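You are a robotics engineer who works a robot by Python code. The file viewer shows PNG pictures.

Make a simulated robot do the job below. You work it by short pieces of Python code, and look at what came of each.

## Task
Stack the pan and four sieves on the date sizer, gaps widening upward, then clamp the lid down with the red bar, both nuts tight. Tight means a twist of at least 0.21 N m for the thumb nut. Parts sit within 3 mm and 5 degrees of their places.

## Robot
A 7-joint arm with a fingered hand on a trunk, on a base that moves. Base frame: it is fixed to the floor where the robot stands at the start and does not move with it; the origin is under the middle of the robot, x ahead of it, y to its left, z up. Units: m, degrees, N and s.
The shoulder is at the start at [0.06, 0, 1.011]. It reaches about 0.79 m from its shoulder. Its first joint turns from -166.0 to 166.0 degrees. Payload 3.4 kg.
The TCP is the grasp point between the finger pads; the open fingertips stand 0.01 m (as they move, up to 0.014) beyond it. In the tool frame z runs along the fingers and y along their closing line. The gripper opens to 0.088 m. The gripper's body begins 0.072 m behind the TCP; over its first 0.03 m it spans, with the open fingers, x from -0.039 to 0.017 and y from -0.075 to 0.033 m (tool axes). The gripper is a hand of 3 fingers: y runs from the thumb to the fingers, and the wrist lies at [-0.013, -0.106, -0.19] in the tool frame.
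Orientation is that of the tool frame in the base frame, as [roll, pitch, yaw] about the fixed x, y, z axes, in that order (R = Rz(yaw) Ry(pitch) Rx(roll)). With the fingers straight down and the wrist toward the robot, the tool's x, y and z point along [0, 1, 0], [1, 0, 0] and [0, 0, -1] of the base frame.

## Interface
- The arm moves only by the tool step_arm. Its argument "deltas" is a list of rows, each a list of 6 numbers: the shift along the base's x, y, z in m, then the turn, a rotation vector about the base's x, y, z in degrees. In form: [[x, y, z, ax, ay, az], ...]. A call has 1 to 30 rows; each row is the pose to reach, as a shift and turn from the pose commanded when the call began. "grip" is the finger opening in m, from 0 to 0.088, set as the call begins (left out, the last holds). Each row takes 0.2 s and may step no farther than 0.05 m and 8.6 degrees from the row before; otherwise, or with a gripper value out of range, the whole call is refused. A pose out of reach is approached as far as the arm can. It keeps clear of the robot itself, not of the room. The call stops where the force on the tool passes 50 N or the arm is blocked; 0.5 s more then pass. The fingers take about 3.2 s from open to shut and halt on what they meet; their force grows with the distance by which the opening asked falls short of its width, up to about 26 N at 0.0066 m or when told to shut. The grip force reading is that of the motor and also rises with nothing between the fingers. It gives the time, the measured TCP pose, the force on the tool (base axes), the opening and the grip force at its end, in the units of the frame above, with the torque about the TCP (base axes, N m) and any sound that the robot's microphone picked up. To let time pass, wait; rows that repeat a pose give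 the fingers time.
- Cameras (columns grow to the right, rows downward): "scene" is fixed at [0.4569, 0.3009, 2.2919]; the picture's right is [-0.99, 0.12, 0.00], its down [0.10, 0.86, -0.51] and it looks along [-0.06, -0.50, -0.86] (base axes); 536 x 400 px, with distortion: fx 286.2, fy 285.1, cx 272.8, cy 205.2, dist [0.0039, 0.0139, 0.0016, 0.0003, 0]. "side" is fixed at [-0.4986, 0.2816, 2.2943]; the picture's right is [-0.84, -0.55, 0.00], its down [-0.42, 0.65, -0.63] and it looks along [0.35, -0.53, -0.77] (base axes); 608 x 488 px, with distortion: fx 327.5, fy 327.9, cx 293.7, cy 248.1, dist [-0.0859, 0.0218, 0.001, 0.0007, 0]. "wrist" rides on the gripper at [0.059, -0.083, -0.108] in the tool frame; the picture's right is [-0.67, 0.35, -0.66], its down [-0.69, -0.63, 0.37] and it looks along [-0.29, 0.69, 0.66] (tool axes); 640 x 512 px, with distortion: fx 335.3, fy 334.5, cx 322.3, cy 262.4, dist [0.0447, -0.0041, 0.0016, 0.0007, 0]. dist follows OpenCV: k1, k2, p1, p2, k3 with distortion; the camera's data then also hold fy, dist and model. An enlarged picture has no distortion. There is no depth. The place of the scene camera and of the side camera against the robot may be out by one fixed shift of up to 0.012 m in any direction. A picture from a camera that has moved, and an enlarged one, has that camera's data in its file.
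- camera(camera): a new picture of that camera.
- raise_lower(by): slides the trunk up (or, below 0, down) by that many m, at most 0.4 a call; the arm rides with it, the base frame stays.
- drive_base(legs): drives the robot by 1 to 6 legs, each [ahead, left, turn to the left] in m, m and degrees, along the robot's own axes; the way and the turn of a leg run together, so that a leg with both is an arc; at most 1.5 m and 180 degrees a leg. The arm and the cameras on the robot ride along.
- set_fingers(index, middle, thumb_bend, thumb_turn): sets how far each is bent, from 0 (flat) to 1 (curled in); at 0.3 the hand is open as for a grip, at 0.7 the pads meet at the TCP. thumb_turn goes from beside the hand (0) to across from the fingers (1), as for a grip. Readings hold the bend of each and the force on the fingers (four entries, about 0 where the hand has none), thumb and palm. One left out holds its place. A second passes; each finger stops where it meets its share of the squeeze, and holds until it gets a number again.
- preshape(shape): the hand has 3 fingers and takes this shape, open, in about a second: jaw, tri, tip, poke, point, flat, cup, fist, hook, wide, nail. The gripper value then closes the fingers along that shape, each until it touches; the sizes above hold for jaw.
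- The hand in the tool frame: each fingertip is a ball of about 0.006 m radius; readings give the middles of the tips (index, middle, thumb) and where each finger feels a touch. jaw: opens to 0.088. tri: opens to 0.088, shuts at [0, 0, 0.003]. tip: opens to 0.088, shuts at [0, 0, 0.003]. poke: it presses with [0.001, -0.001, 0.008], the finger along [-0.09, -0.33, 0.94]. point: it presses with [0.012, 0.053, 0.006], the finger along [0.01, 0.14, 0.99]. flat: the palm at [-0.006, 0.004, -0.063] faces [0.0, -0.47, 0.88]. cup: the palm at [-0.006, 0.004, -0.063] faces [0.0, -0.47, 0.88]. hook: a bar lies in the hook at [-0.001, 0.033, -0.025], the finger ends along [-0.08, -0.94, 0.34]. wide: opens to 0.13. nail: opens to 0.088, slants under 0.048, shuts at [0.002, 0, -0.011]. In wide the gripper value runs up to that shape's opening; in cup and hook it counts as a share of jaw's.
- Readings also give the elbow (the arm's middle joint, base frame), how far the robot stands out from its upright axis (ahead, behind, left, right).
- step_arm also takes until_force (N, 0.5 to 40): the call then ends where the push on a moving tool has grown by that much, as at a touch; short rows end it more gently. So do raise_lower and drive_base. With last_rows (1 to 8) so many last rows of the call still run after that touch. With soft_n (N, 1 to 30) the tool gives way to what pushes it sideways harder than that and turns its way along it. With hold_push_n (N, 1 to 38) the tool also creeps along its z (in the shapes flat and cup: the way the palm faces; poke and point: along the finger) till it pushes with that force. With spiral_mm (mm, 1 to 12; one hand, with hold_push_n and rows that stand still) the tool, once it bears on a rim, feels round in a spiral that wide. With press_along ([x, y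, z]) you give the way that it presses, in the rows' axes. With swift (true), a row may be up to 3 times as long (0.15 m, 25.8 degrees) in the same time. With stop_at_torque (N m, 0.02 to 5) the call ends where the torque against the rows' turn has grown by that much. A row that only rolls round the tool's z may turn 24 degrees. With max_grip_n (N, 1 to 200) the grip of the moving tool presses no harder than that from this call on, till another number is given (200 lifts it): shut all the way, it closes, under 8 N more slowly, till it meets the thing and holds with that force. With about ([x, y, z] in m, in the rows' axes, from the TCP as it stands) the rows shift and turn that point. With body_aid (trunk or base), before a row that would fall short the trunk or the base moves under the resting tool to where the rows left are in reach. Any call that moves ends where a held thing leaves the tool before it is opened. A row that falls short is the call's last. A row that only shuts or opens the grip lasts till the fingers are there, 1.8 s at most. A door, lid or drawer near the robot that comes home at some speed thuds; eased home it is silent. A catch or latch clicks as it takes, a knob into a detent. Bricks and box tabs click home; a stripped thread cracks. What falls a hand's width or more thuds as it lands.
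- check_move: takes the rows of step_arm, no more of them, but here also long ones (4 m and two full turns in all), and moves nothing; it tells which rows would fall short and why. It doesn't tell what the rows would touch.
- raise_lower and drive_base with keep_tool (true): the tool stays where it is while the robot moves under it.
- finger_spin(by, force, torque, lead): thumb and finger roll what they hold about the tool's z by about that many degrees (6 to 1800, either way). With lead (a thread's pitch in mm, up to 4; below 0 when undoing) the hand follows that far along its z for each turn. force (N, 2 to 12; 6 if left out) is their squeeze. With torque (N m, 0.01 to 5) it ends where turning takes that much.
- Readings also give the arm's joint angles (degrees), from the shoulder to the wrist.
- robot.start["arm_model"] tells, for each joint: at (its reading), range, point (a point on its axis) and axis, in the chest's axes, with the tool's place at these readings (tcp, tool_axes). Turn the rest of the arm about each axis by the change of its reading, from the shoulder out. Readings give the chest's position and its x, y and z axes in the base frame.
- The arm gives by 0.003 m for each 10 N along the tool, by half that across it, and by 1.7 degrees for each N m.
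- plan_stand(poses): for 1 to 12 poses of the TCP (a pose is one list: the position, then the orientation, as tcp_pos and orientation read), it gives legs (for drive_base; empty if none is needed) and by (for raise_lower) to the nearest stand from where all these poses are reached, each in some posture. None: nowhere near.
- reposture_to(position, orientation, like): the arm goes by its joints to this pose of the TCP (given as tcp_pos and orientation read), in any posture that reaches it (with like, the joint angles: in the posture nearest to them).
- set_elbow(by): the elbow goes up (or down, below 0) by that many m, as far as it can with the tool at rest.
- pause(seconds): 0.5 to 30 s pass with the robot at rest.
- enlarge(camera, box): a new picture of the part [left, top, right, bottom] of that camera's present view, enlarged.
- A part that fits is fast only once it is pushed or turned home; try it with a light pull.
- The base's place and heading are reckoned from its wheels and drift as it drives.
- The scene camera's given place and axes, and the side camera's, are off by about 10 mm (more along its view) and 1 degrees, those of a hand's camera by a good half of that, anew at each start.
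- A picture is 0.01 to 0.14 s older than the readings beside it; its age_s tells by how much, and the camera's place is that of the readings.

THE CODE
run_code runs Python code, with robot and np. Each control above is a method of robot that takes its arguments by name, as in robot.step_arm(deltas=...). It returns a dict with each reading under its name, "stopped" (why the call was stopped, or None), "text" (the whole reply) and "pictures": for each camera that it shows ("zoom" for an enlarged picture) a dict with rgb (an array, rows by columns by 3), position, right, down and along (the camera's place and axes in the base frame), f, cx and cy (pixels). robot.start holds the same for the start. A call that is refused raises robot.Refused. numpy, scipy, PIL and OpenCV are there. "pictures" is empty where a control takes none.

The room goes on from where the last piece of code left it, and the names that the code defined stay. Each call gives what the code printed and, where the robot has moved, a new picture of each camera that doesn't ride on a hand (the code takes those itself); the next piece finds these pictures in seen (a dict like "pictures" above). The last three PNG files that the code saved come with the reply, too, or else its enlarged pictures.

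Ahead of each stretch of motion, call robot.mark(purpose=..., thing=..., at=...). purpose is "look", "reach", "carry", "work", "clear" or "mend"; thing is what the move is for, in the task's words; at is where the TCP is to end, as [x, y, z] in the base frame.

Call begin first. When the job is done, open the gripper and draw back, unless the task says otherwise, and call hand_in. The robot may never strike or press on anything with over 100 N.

Request:
begin()

```text
The code runs in /workdir/runs/start0.
t: 0.0
tcp_pos: [0.259, -0.286, 1.1844]
orientation: [180.0, 0.0, 90.1]
ft_force: [0.0, 0.3, -1.0]
torque: [-0.02, 0.02, 0.0]
finger_gap: 0.0876
gripper_force: 0.1
shape: jaw
bend: [0.3, 0.3, 0.3, 0.97]
finger forces: [0.1, 0.1, 0.0, 0.0, 0.1, 0.0]
fingertips: [[0.0046, 0.0492, 0.0017], [-0.0096, 0.05, 0.0035], [-0.0003, -0.0507, 0.0016]]
joint angles: [76.5, -3.7, 3.8, 81.2, 35.3, 89.9, -68.8]
elbow: [0.0662, -0.0156, 1.2743]
trunk travel left (down, up): [-0.484, 0.106]
robot x, y, heading: [0.0015, -0.0001, -0.0]
stands out: [0.323, 0.245, 0.239, 0.344]
chest position: [-0.0015, 0.0001, 1.0118]
chest axes: [[1.0, 0.0, 0.0007], [0.0, 1.0, -0.0002], [-0.0007, 0.0002, 1.0]]
at 0 s; pictures: scene, side
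```

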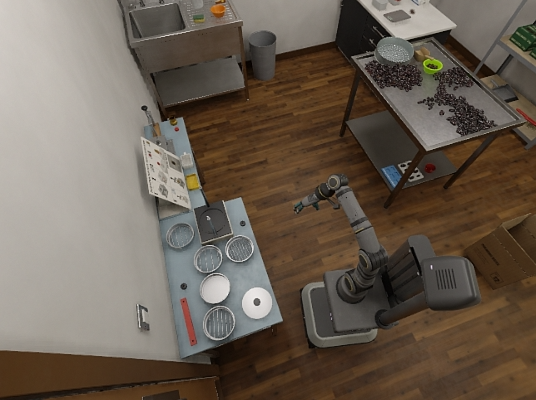

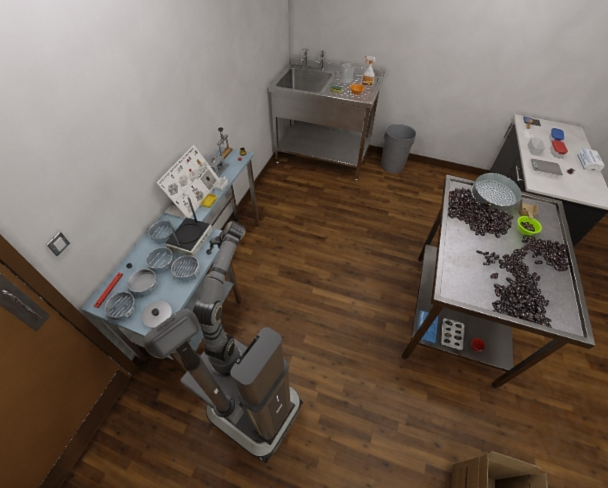

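```python
from PIL import Image
import cv2
def save(p,name,scale=1):
    im=Image.fromarray(np.asarray(p['rgb']).astype(np.uint8))
    if scale!=1: im=im.resize((int(im.width*scale),int(im.height*scale)),Image.LANCZOS)
    im.save(name)
r=robot.enlarge(camera='scene',box=[150,185,300,360]); z1=r['pictures']['zoom']; save(z1,'a.png'); print({k:v for k,v in z1.items() if k!='rgb'}, z1['rgb'].shape)
r=robot.enlarge(camera='scene',box=[130,125,220,220]); z2=r['pictures']['zoom']; save(z2,'b.png')
r=robot.enlarge(camera='side',box=[80,190,240,340]); z3=r['pictures']['zoom']; save(z3,'c.png')
print(r['text'])
print(robot.start.keys()); print(robot.start['arm_model'])
```

```text
{'position': array([0.4569, 0.3009, 2.2919]), 'right': array([-0.9933,  0.1157,  0.    ]), 'down': array([ 0.0997,  0.856 , -0.5073]), 'along': array([-0.0587, -0.5039, -0.8618]), 'f': 647.0, 'cx': 375.9, 'cy': 45.9, 'age_s': 0.017} (396, 536, 3)
3.12 times; it has an f, cx and cy of its own
dict_keys(['stopped', 'text', 't', 'tcp_pos', 'orientation', 'ft_force', 'torque', 'finger_gap', 'gripper_force', 'shape', 'bend', 'finger forces', 'fingertips', 'joint angles', 'elbow', 'trunk travel left (down, up)', 'robot x, y, heading', 'stands out', 'chest position', 'chest axes', 'pictures', 'arm_model'])
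{'at': [76.51, -3.71, 3.77, 81.18, 35.32, 89.91, -68.75], 'range': [[-164.0, 164.0], [-84.0, 118.0], [-147.0, 147.0], [2.0, 147.0], [-164.0, 164.0], [-115.0, 115.0], [-172.0, 172.0]], 'point': [[0.0606, -0.0001, -0.1532], [0.0608, -0.0002, 0.0003], [0.0596, 0.0047, 0.0783], [0.0672, -0.0165, 0.2623], [0.094, -0.102, 0.3173], [0.1554, -0.2988, 0.363], [0.1975, -0.2988, 0.3071]], 'axis': [[-0.0007, 0.0002, -1.0], [0.9724, 0.2332, -0.0007], [-0.0143, 0.0627, 0.9979], [0.955, 0.2966, -0.0049], [0.2906, -0.932, 0.2165], [0.7448, 0.3624, 0.5604], [0.6012, 0.0001, -0.7991]], 'slides': [False, False, False, False, False, False, False], 'tcp': [0.2612, -0.2861, 0.1731], 'tool_axes': [[0.0, 1.0, 0.0001], [1.0, 0.0, -0.0007], [-0.0007, 0.0001, -1.0]]}
at 0 s; pictures: a.png, b.png, c.png
```

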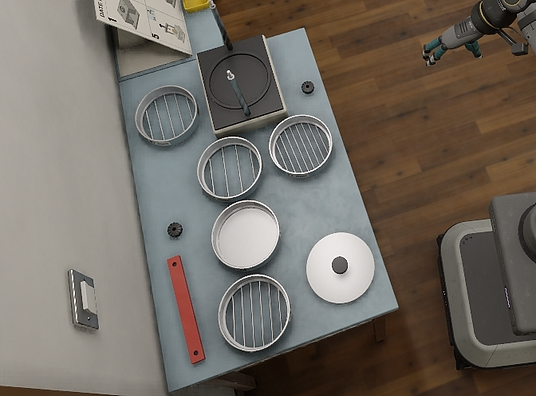

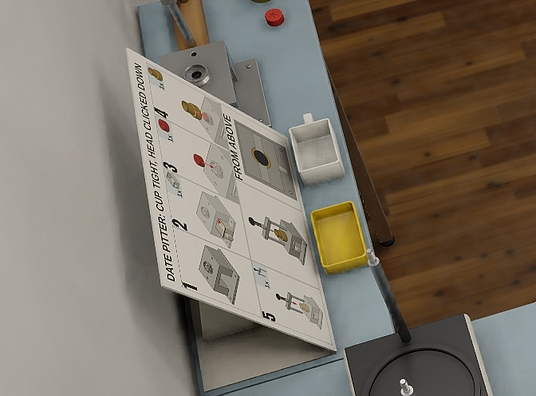

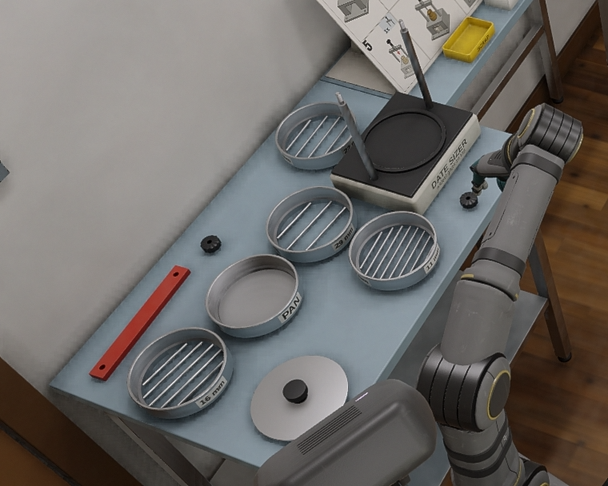

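```python
Z={}
def zoom(cam,box,name,scale=2):
    r=robot.enlarge(camera=cam,box=box); z=r['pictures']['zoom']; Z[name]=z; save(z,name+'.png',scale); 
    print(name,{k:v for k,v in z.items() if k in('f','cx','cy')},z['rgb'].shape)
    return z
zoom('side',[135,195,225,267],'s1')
zoom('side',[120,235,210,307],'s2')
zoom('side',[85,262,185,342],'s3')
```

```text
s1 {'f': 2130.2, 'cx': 1056.9, 'cy': 357.6} (486, 608, 3)
s2 {'f': 2113.7, 'cx': 1151.7, 'cy': 92.1} (486, 608, 3)
s3 {'f': 1850.3, 'cx': 1228.3, 'cy': -71.7} (486, 608, 3)
at 0 s; pictures: s1.png, s2.png, s3.png
```

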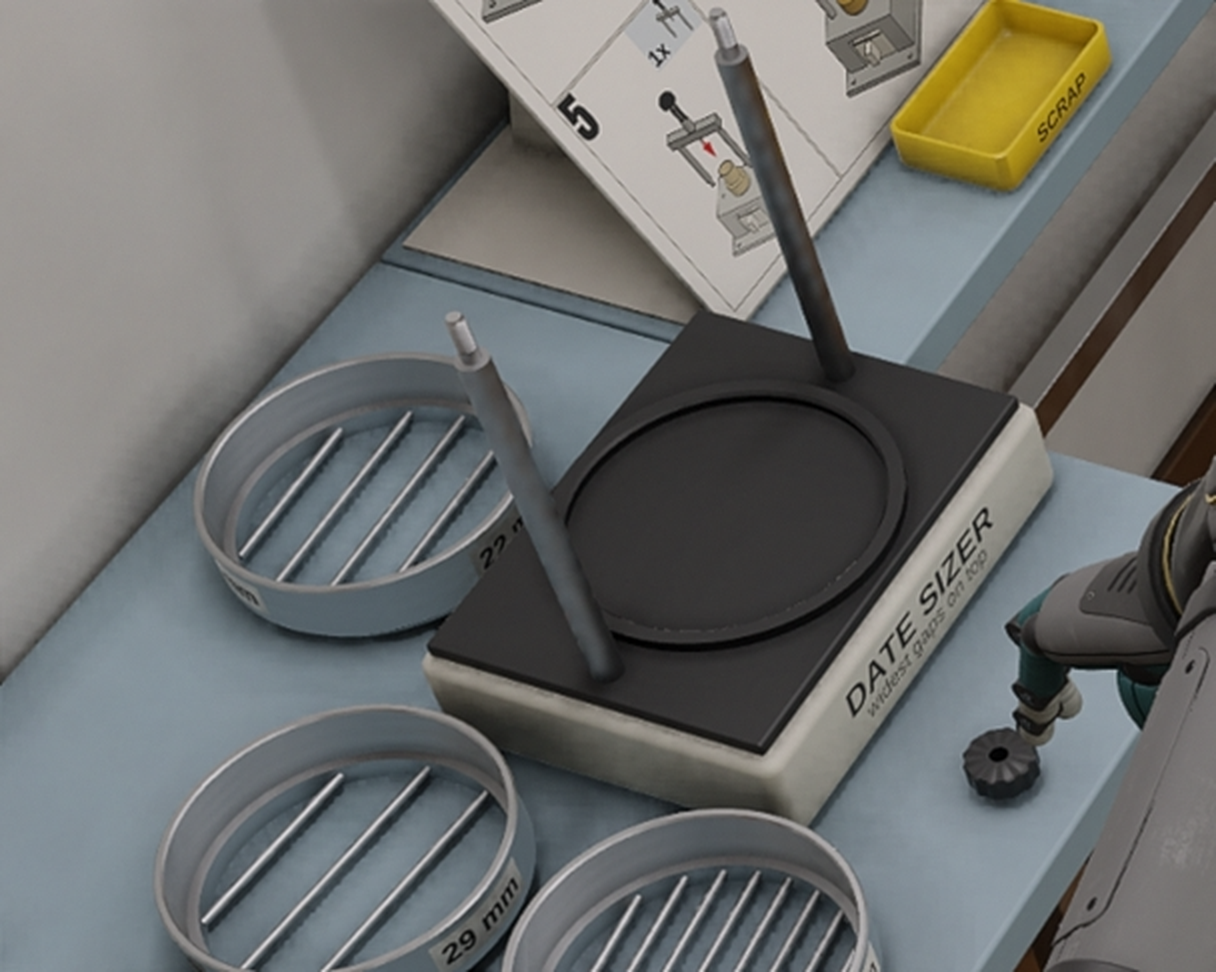

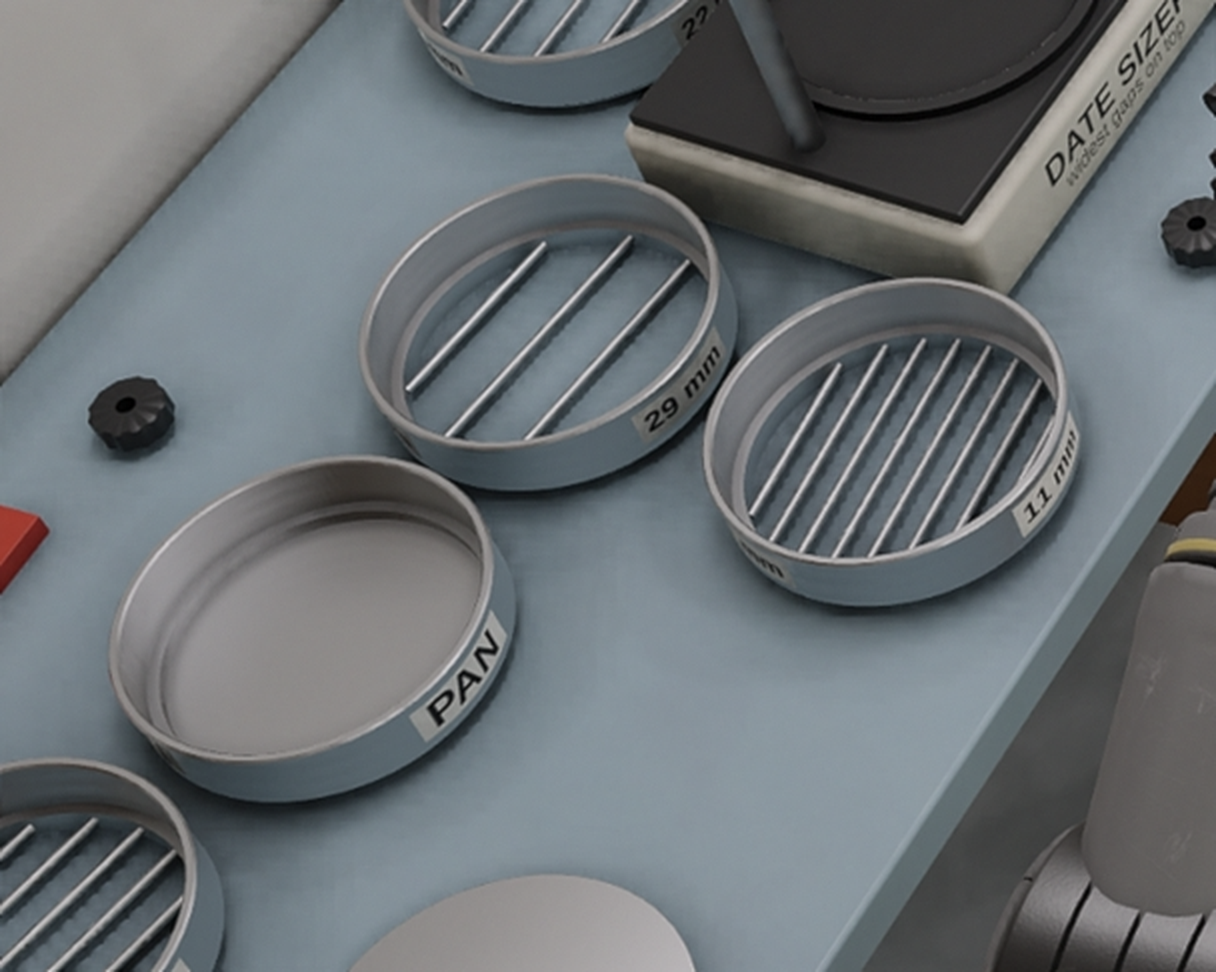

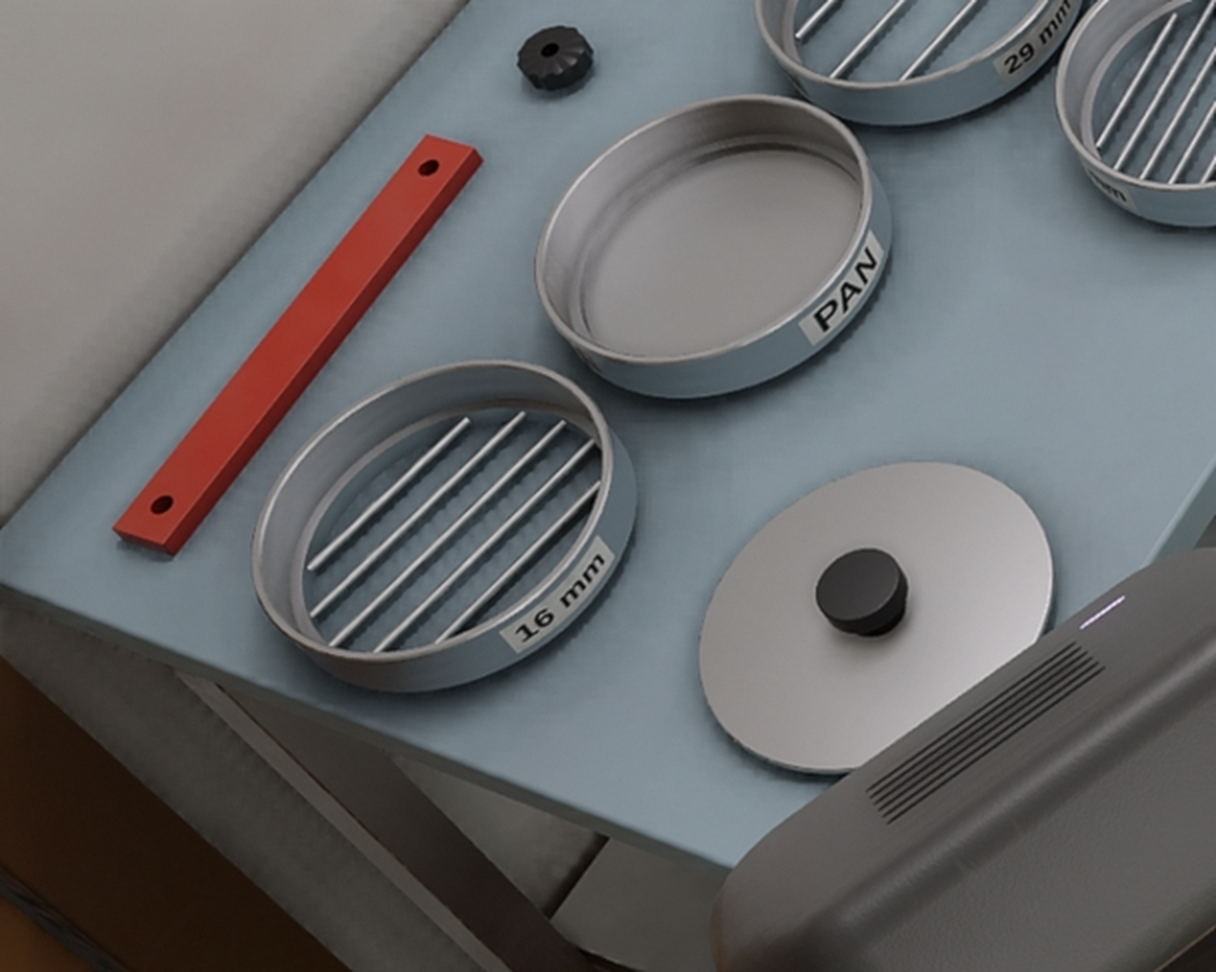

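```python
zoom('scene',[160,182,254,252],'c1')
zoom('scene',[170,228,264,298],'c2')
zoom('scene',[172,275,280,355],'c3')
```

```text
c1 {'f': 1610.0, 'cx': 637.8, 'cy': 131.3} (396, 536, 3)
c2 {'f': 1613.8, 'cx': 582.4, 'cy': -128.5} (396, 536, 3)
c3 {'f': 1417.3, 'cx': 499.4, 'cy': -345.9} (396, 536, 3)
at 0 s; pictures: c1.png, c2.png, c3.png
```

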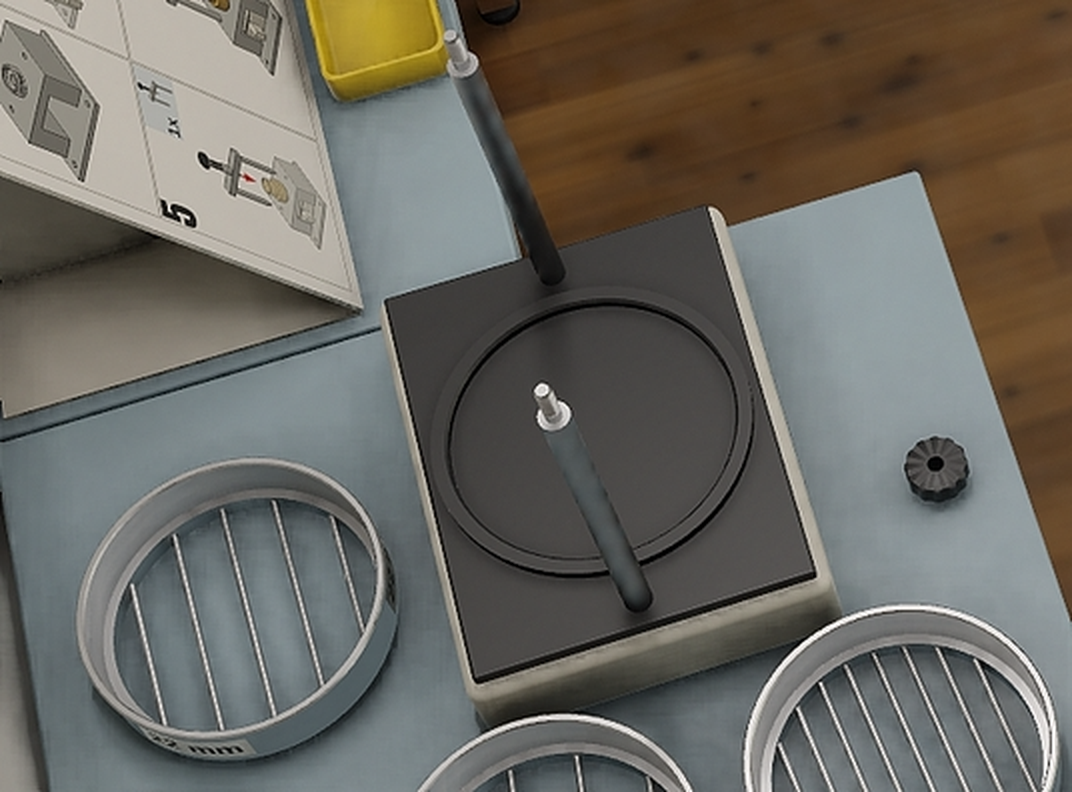

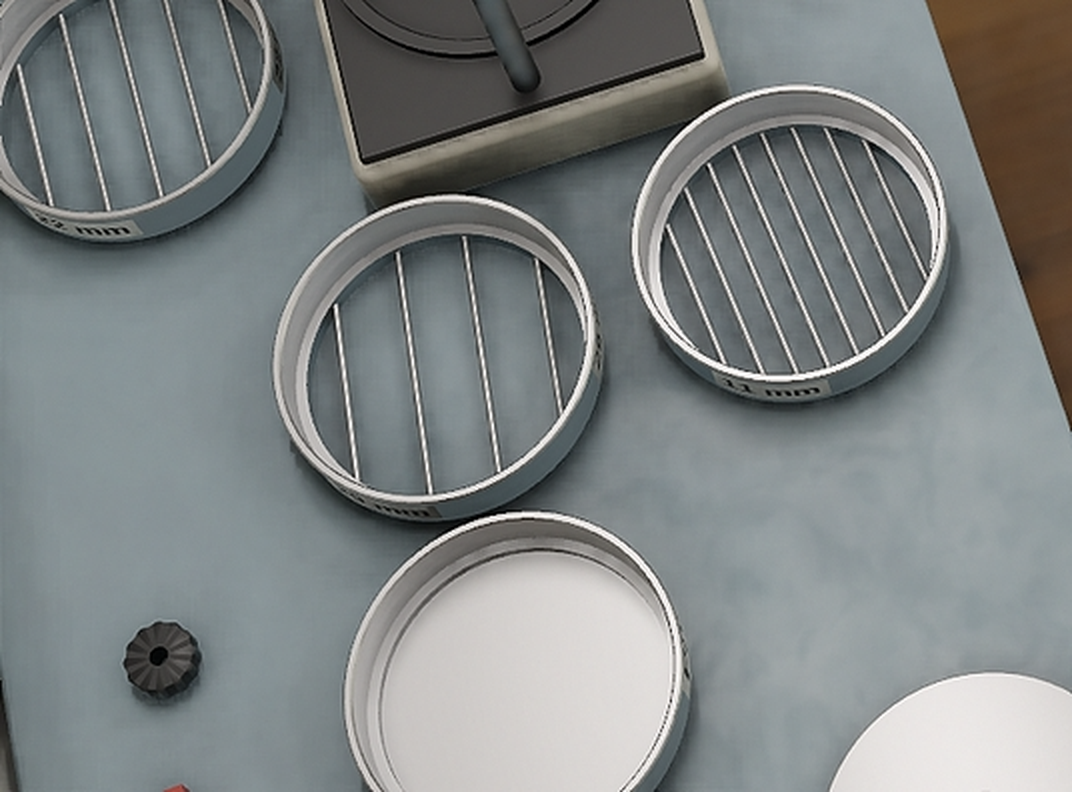

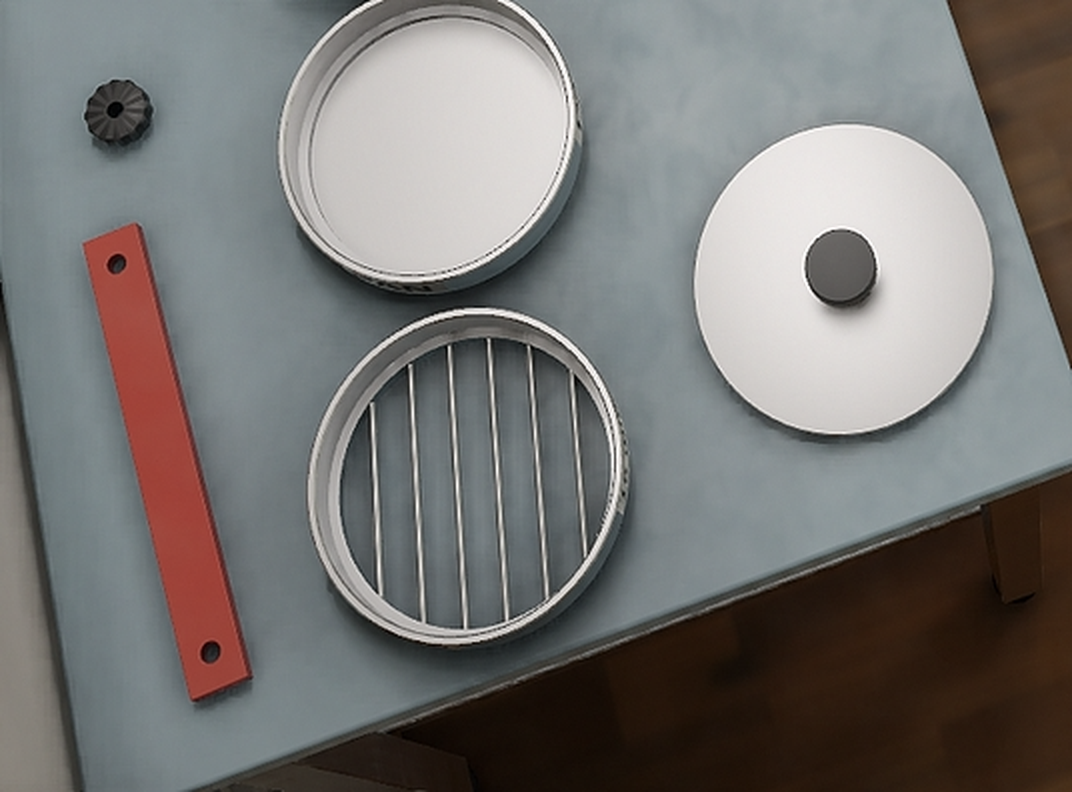

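```python
from scipy.spatial.transform import Rotation as Rot
from scipy.optimize import least_squares
np.set_printoptions(precision=4,suppress=True,linewidth=150)
def Rc(p): return np.array([p['right'],p['down'],p['along']],float)
def ray(p,u,v,s=1):
    u=(u+0.5)/s-0.5; v=(v+0.5)/s-0.5
    if p.get('dist') is not None:
        K=np.array([[p['f'],0,p['cx']],[0,p.get('fy',p['f']),p['cy']],[0,0,1]])
        x,y=cv2.undistortPoints(np.array([[[u,v]]],float),K,np.array(p['dist'],float)).ravel()
    else: x,y=(u-p['cx'])/p['f'],(v-p['cy'])/p['f']
    d=Rc(p).T@np.array([x,y,1]); return np.array(p['position'],float),d/np.linalg.norm(d)
def tri(*rs):
    A=sum(np.eye(3)-np.outer(d,d) for o,d in rs); b=sum((np.eye(3)-np.outer(d,d))@o for o,d in rs)
    X=np.linalg.solve(A,b); return X,[float(np.linalg.norm(np.cross(X-o,d))) for o,d in rs]
def onz(r,z): o,d=r; return o+d*(z-o[2])/d[2]
def proj(p,X,s=1):
    X=np.atleast_2d(X); c=(X-np.array(p['position']))@Rc(p).T
    x=c[:,0]/c[:,2]; y=c[:,1]/c[:,2]
    if p.get('dist') is not None:
        k1,k2,p1,p2,k3=p['dist']; r2=x*x+y*y; g=1+k1*r2+k2*r2**2+k3*r2**3
        x,y=x*g+2*p1*x*y+p2*(r2+2*x*x),y*g+p1*(r2+2*y*y)+2*p2*x*y
    return (np.c_[p['f']*x+p['cx'],p.get('fy',p['f'])*y+p['cy']]+0.5)*s-0.5
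pairs={
'postFarTop':(('s1',716,13),('c1',451,36)),
'postNearTop':(('s1',455,318),('c1',542,389)),
'postFarSh':(('s1',731,54),('c1',462,65)),
'postNearSh':(('s1',473,358),('c1',553,415)),
'nutA':(('s1',998,754),('c1',935,464)),
'nutB':(('s2',127,404),('c2',159,656)),
'barH1':(('s3',429,167),('c3',117,264)),
'barH2':(('s3',162,504),('c3',210,651)),
'knob':(('s3',860,590),('c3',840,266)),
'pl1':(('s1',762,749),('c1',814,574)),
'pl2':(('s1',428,649),('c1',474,679)),
'pl3':(('s1',1018,399),('c1',707,206)),
'pl4':(('s1',699,311),('c1',385,299)),
'barc1':(('s3',427,135),('c3',83,243)),
'barc2':(('s3',473,147),('c3',137,223)),
'barc3':(('s3',113,529),('c3',191,698)),
'barc4':(('s3',165,545),('c3',248,676)),
}
P={}
for k,(a,b) in pairs.items():
    X,e=tri(ray(Z[a[0]],a[1],a[2],2),ray(Z[b[0]],b[1],b[2],2)); P[k]=X; print(k,X,np.array(e))
r=robot.camera(camera='wrist'); w=r['pictures']['wrist']; save(w,'w.png',2); print({k:v for k,v in w.items() if k!='rgb'})
w0=w
```

```text
postFarTop [ 0.7248 -0.5366  1.1141] [0.0076 0.0076]
postNearTop [ 0.6859 -0.3556  1.1099] [0.0083 0.0083]
postFarSh [ 0.7251 -0.5373  1.0906] [0.0074 0.0074]
postNearSh [ 0.6858 -0.3558  1.0872] [0.008 0.008]
nutA [ 0.5411 -0.4327  0.8567] [0.0086 0.0086]
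nutB [ 0.8554 -0.1151  0.8527] [0.0101 0.0101]
barH1 [ 0.8535 -0.0402  0.8456] [0.0107 0.0107]
barH2 [0.8052 0.1402 0.8402] [0.0115 0.0115]
knob [0.4991 0.0047 0.8597] [0.0104 0.0104]
pl1 [ 0.5997 -0.3619  0.8938] [0.0085 0.0085]
pl2 [ 0.7593 -0.3243  0.8952] [0.0097 0.0097]
pl3 [ 0.6439 -0.57    0.8998] [0.0083 0.0083]
pl4 [ 0.8035 -0.5316  0.9019] [0.0094 0.0094]
barc1 [ 0.8708 -0.0522  0.8447] [0.0111 0.0111]
barc2 [ 0.8439 -0.0586  0.8475] [0.0106 0.0106]
barc3 [0.8138 0.1593 0.8386] [0.012 0.012]
barc4 [0.7881 0.1523 0.8379] [0.0113 0.0113]
{'position': array([ 0.1763, -0.2265,  1.2917]), 'right': array([ 0.3485, -0.6696,  0.656 ]), 'down': array([-0.629 , -0.6859, -0.3658]), 'along': array([ 0.6948, -0.2851, -0.6602]), 'f': 335.3, 'cx': 322.3, 'cy': 262.4, 'fy': 334.5, 'dist': array([ 0.0447, -0.0041,  0.0016,  0.0007,  0.    ]), 'model': 'radial', 'age_s': 0.023}
at 0 s; pictures: w.png
```

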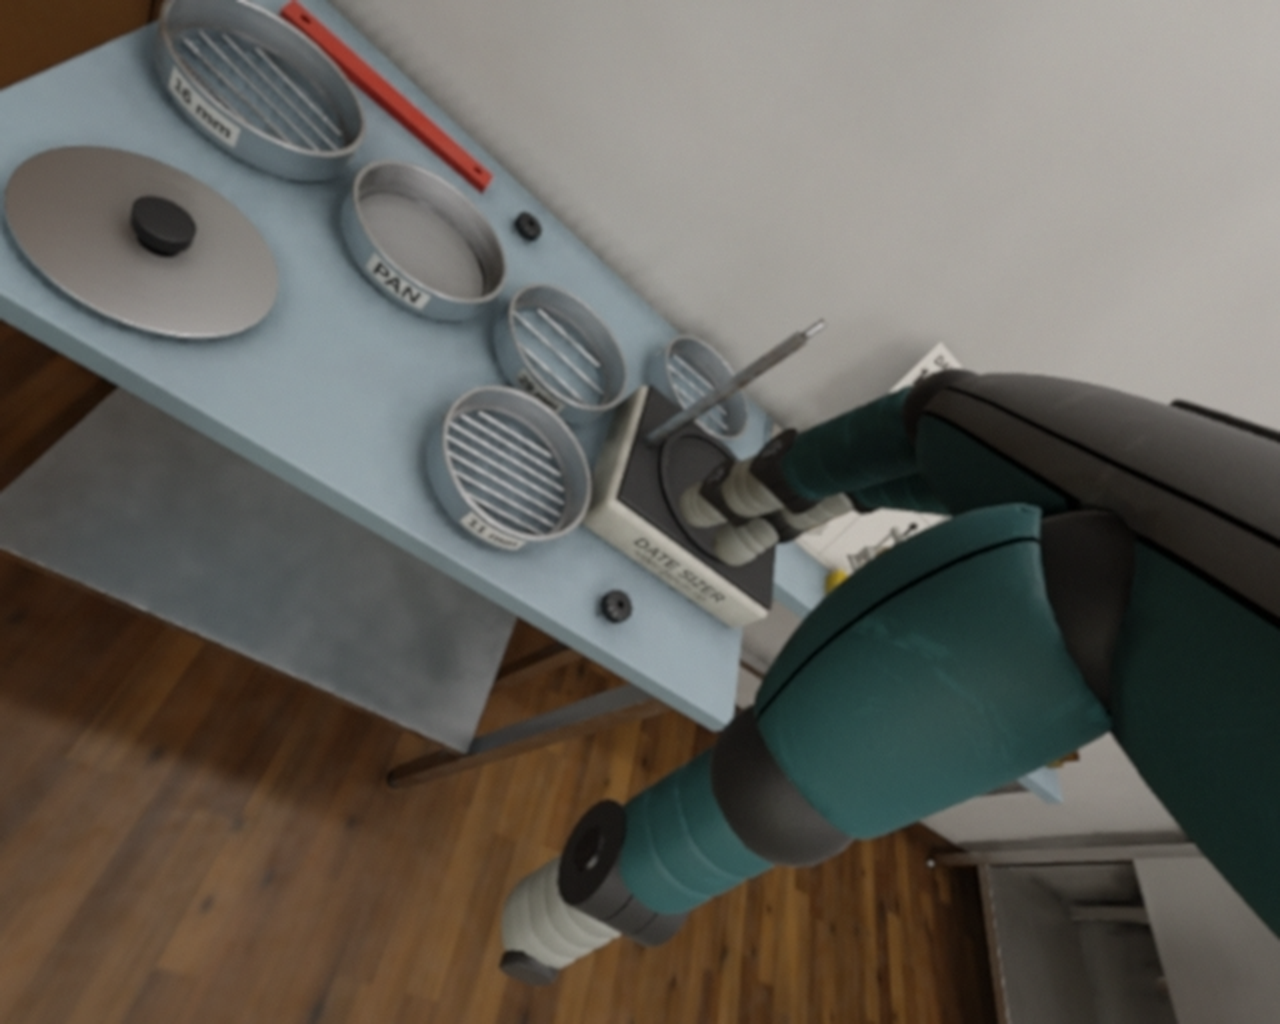

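```python
zoom('wrist',[270,140,440,330],'w1')
zoom('wrist',[160,60,330,220],'w2')
zoom('wrist',[0,0,220,176],'w3')
```

```text
w1 {'f': 905.3, 'cx': 232.6, 'cy': 329.7} (512, 640, 3)
w2 {'f': 1085.5, 'cx': 567.7, 'cy': 648.7} (512, 640, 3)
w3 {'f': 993.4, 'cx': 929.4, 'cy': 761.1} (512, 640, 3)
at 0 s; pictures: w1.png, w2.png, w3.png
```

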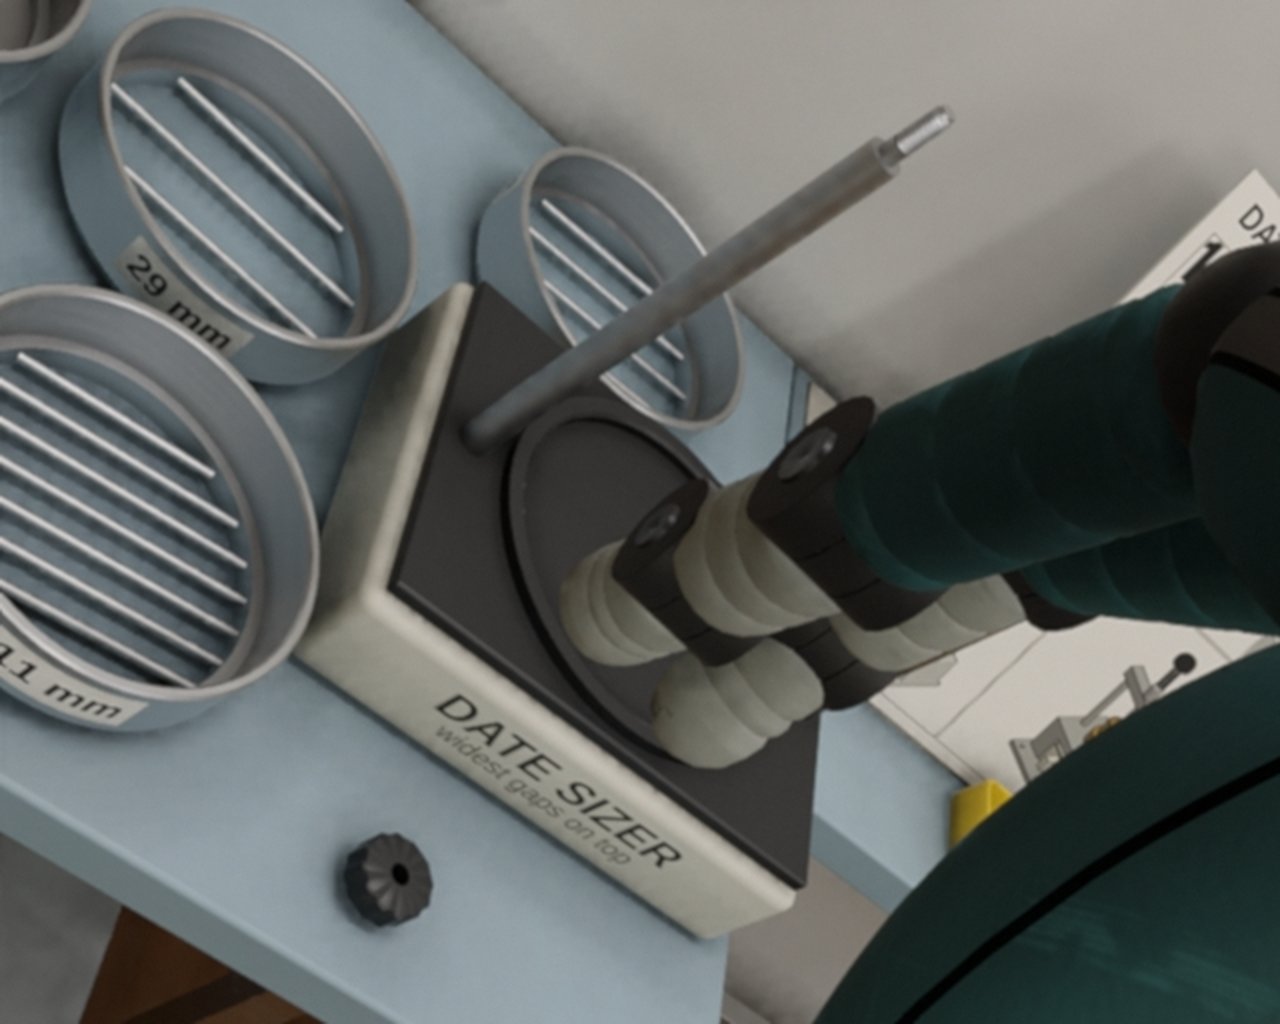

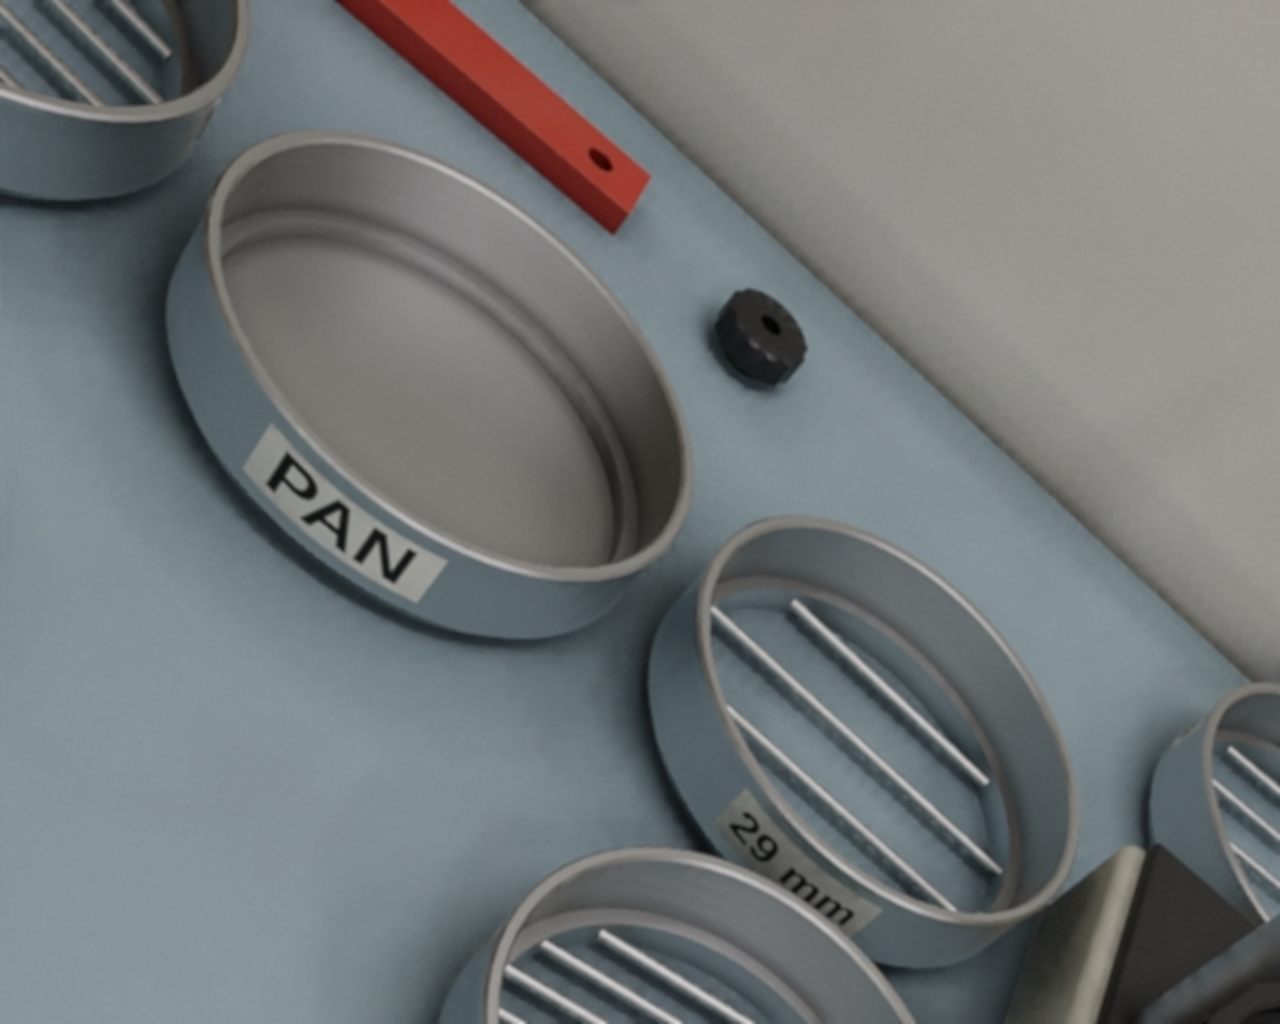

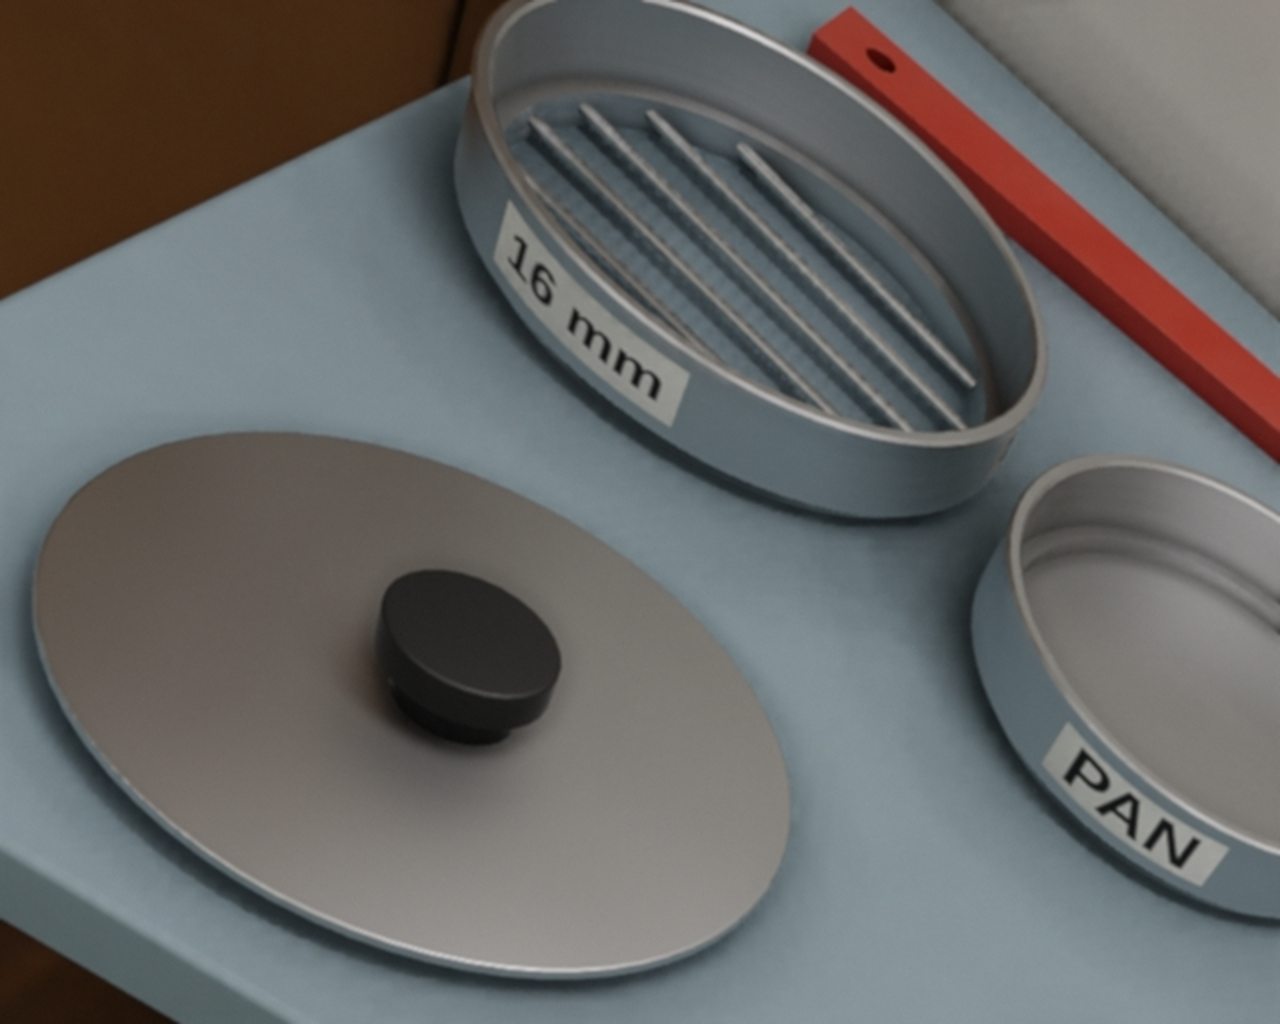

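```python
st=robot.start
def Rt(r): return Rot.from_euler('xyz',r['orientation'],degrees=True).as_matrix()
def tips(r): return np.array(r['tcp_pos'])+np.array(r['fingertips'])@Rt(r).T
def over(p,name,pts=(),lines=(),s=2,crop=None):
    im=Image.fromarray(np.asarray(p['rgb']).astype(np.uint8)); im=np.array(im.resize((im.width*s,im.height*s),Image.LANCZOS))
    for L in lines:
        q=proj(p,L,s)
        for u,v in q:
            if 0<=u<im.shape[1]-1 and 0<=v<im.shape[0]-1: im[int(round(v)),int(round(u))]=(0,255,0); cv2.circle(im,(int(u*16),int(v*16)),12,(0,255,0),-1,cv2.LINE_AA,4)
    for X in pts:
        u,v=proj(p,X,s)[0]
        if abs(u)<1e4 and abs(v)<1e4: cv2.drawMarker(im,(int(round(u)),int(round(v))),(255,0,255),cv2.MARKER_CROSS,11,1)
    if crop is not None: im=im[crop[1]:crop[3],crop[0]:crop[2]]
    Image.fromarray(im).save(name+'.png')
T=tips(st); print(T)
z=zoom('scene',[280,170,370,237],'h1'); over(z,'h1',T); print(proj(z,T,2))
z=zoom('side',[175,210,265,282],'h2'); over(z,'h2',T); print(proj(z,T,2))
over(w0,'h3',T); print(proj(w0,T,2))
```

```text
[[ 0.3082 -0.2813  1.1827]
 [ 0.309  -0.2955  1.1809]
 [ 0.2083 -0.2864  1.1828]]
h1 {'f': 1681.5, 'cx': -38.9, 'cy': 208.0} (396, 536, 3)
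[[137.4952 548.8147]
 [129.4904 518.2844]
 [398.0228 509.8257]]
h2 {'f': 2174.7, 'cx': 798.6, 'cy': 257.7} (486, 608, 3)
[[483.2293 512.799 ]
 [511.5546 487.5474]
 [725.3377 632.8906]]
[[686.8816 504.8056]
 [716.8379 541.1885]
 [521.6018 897.1384]]
at 0 s; pictures: h1.png, h2.png, h3.png
```

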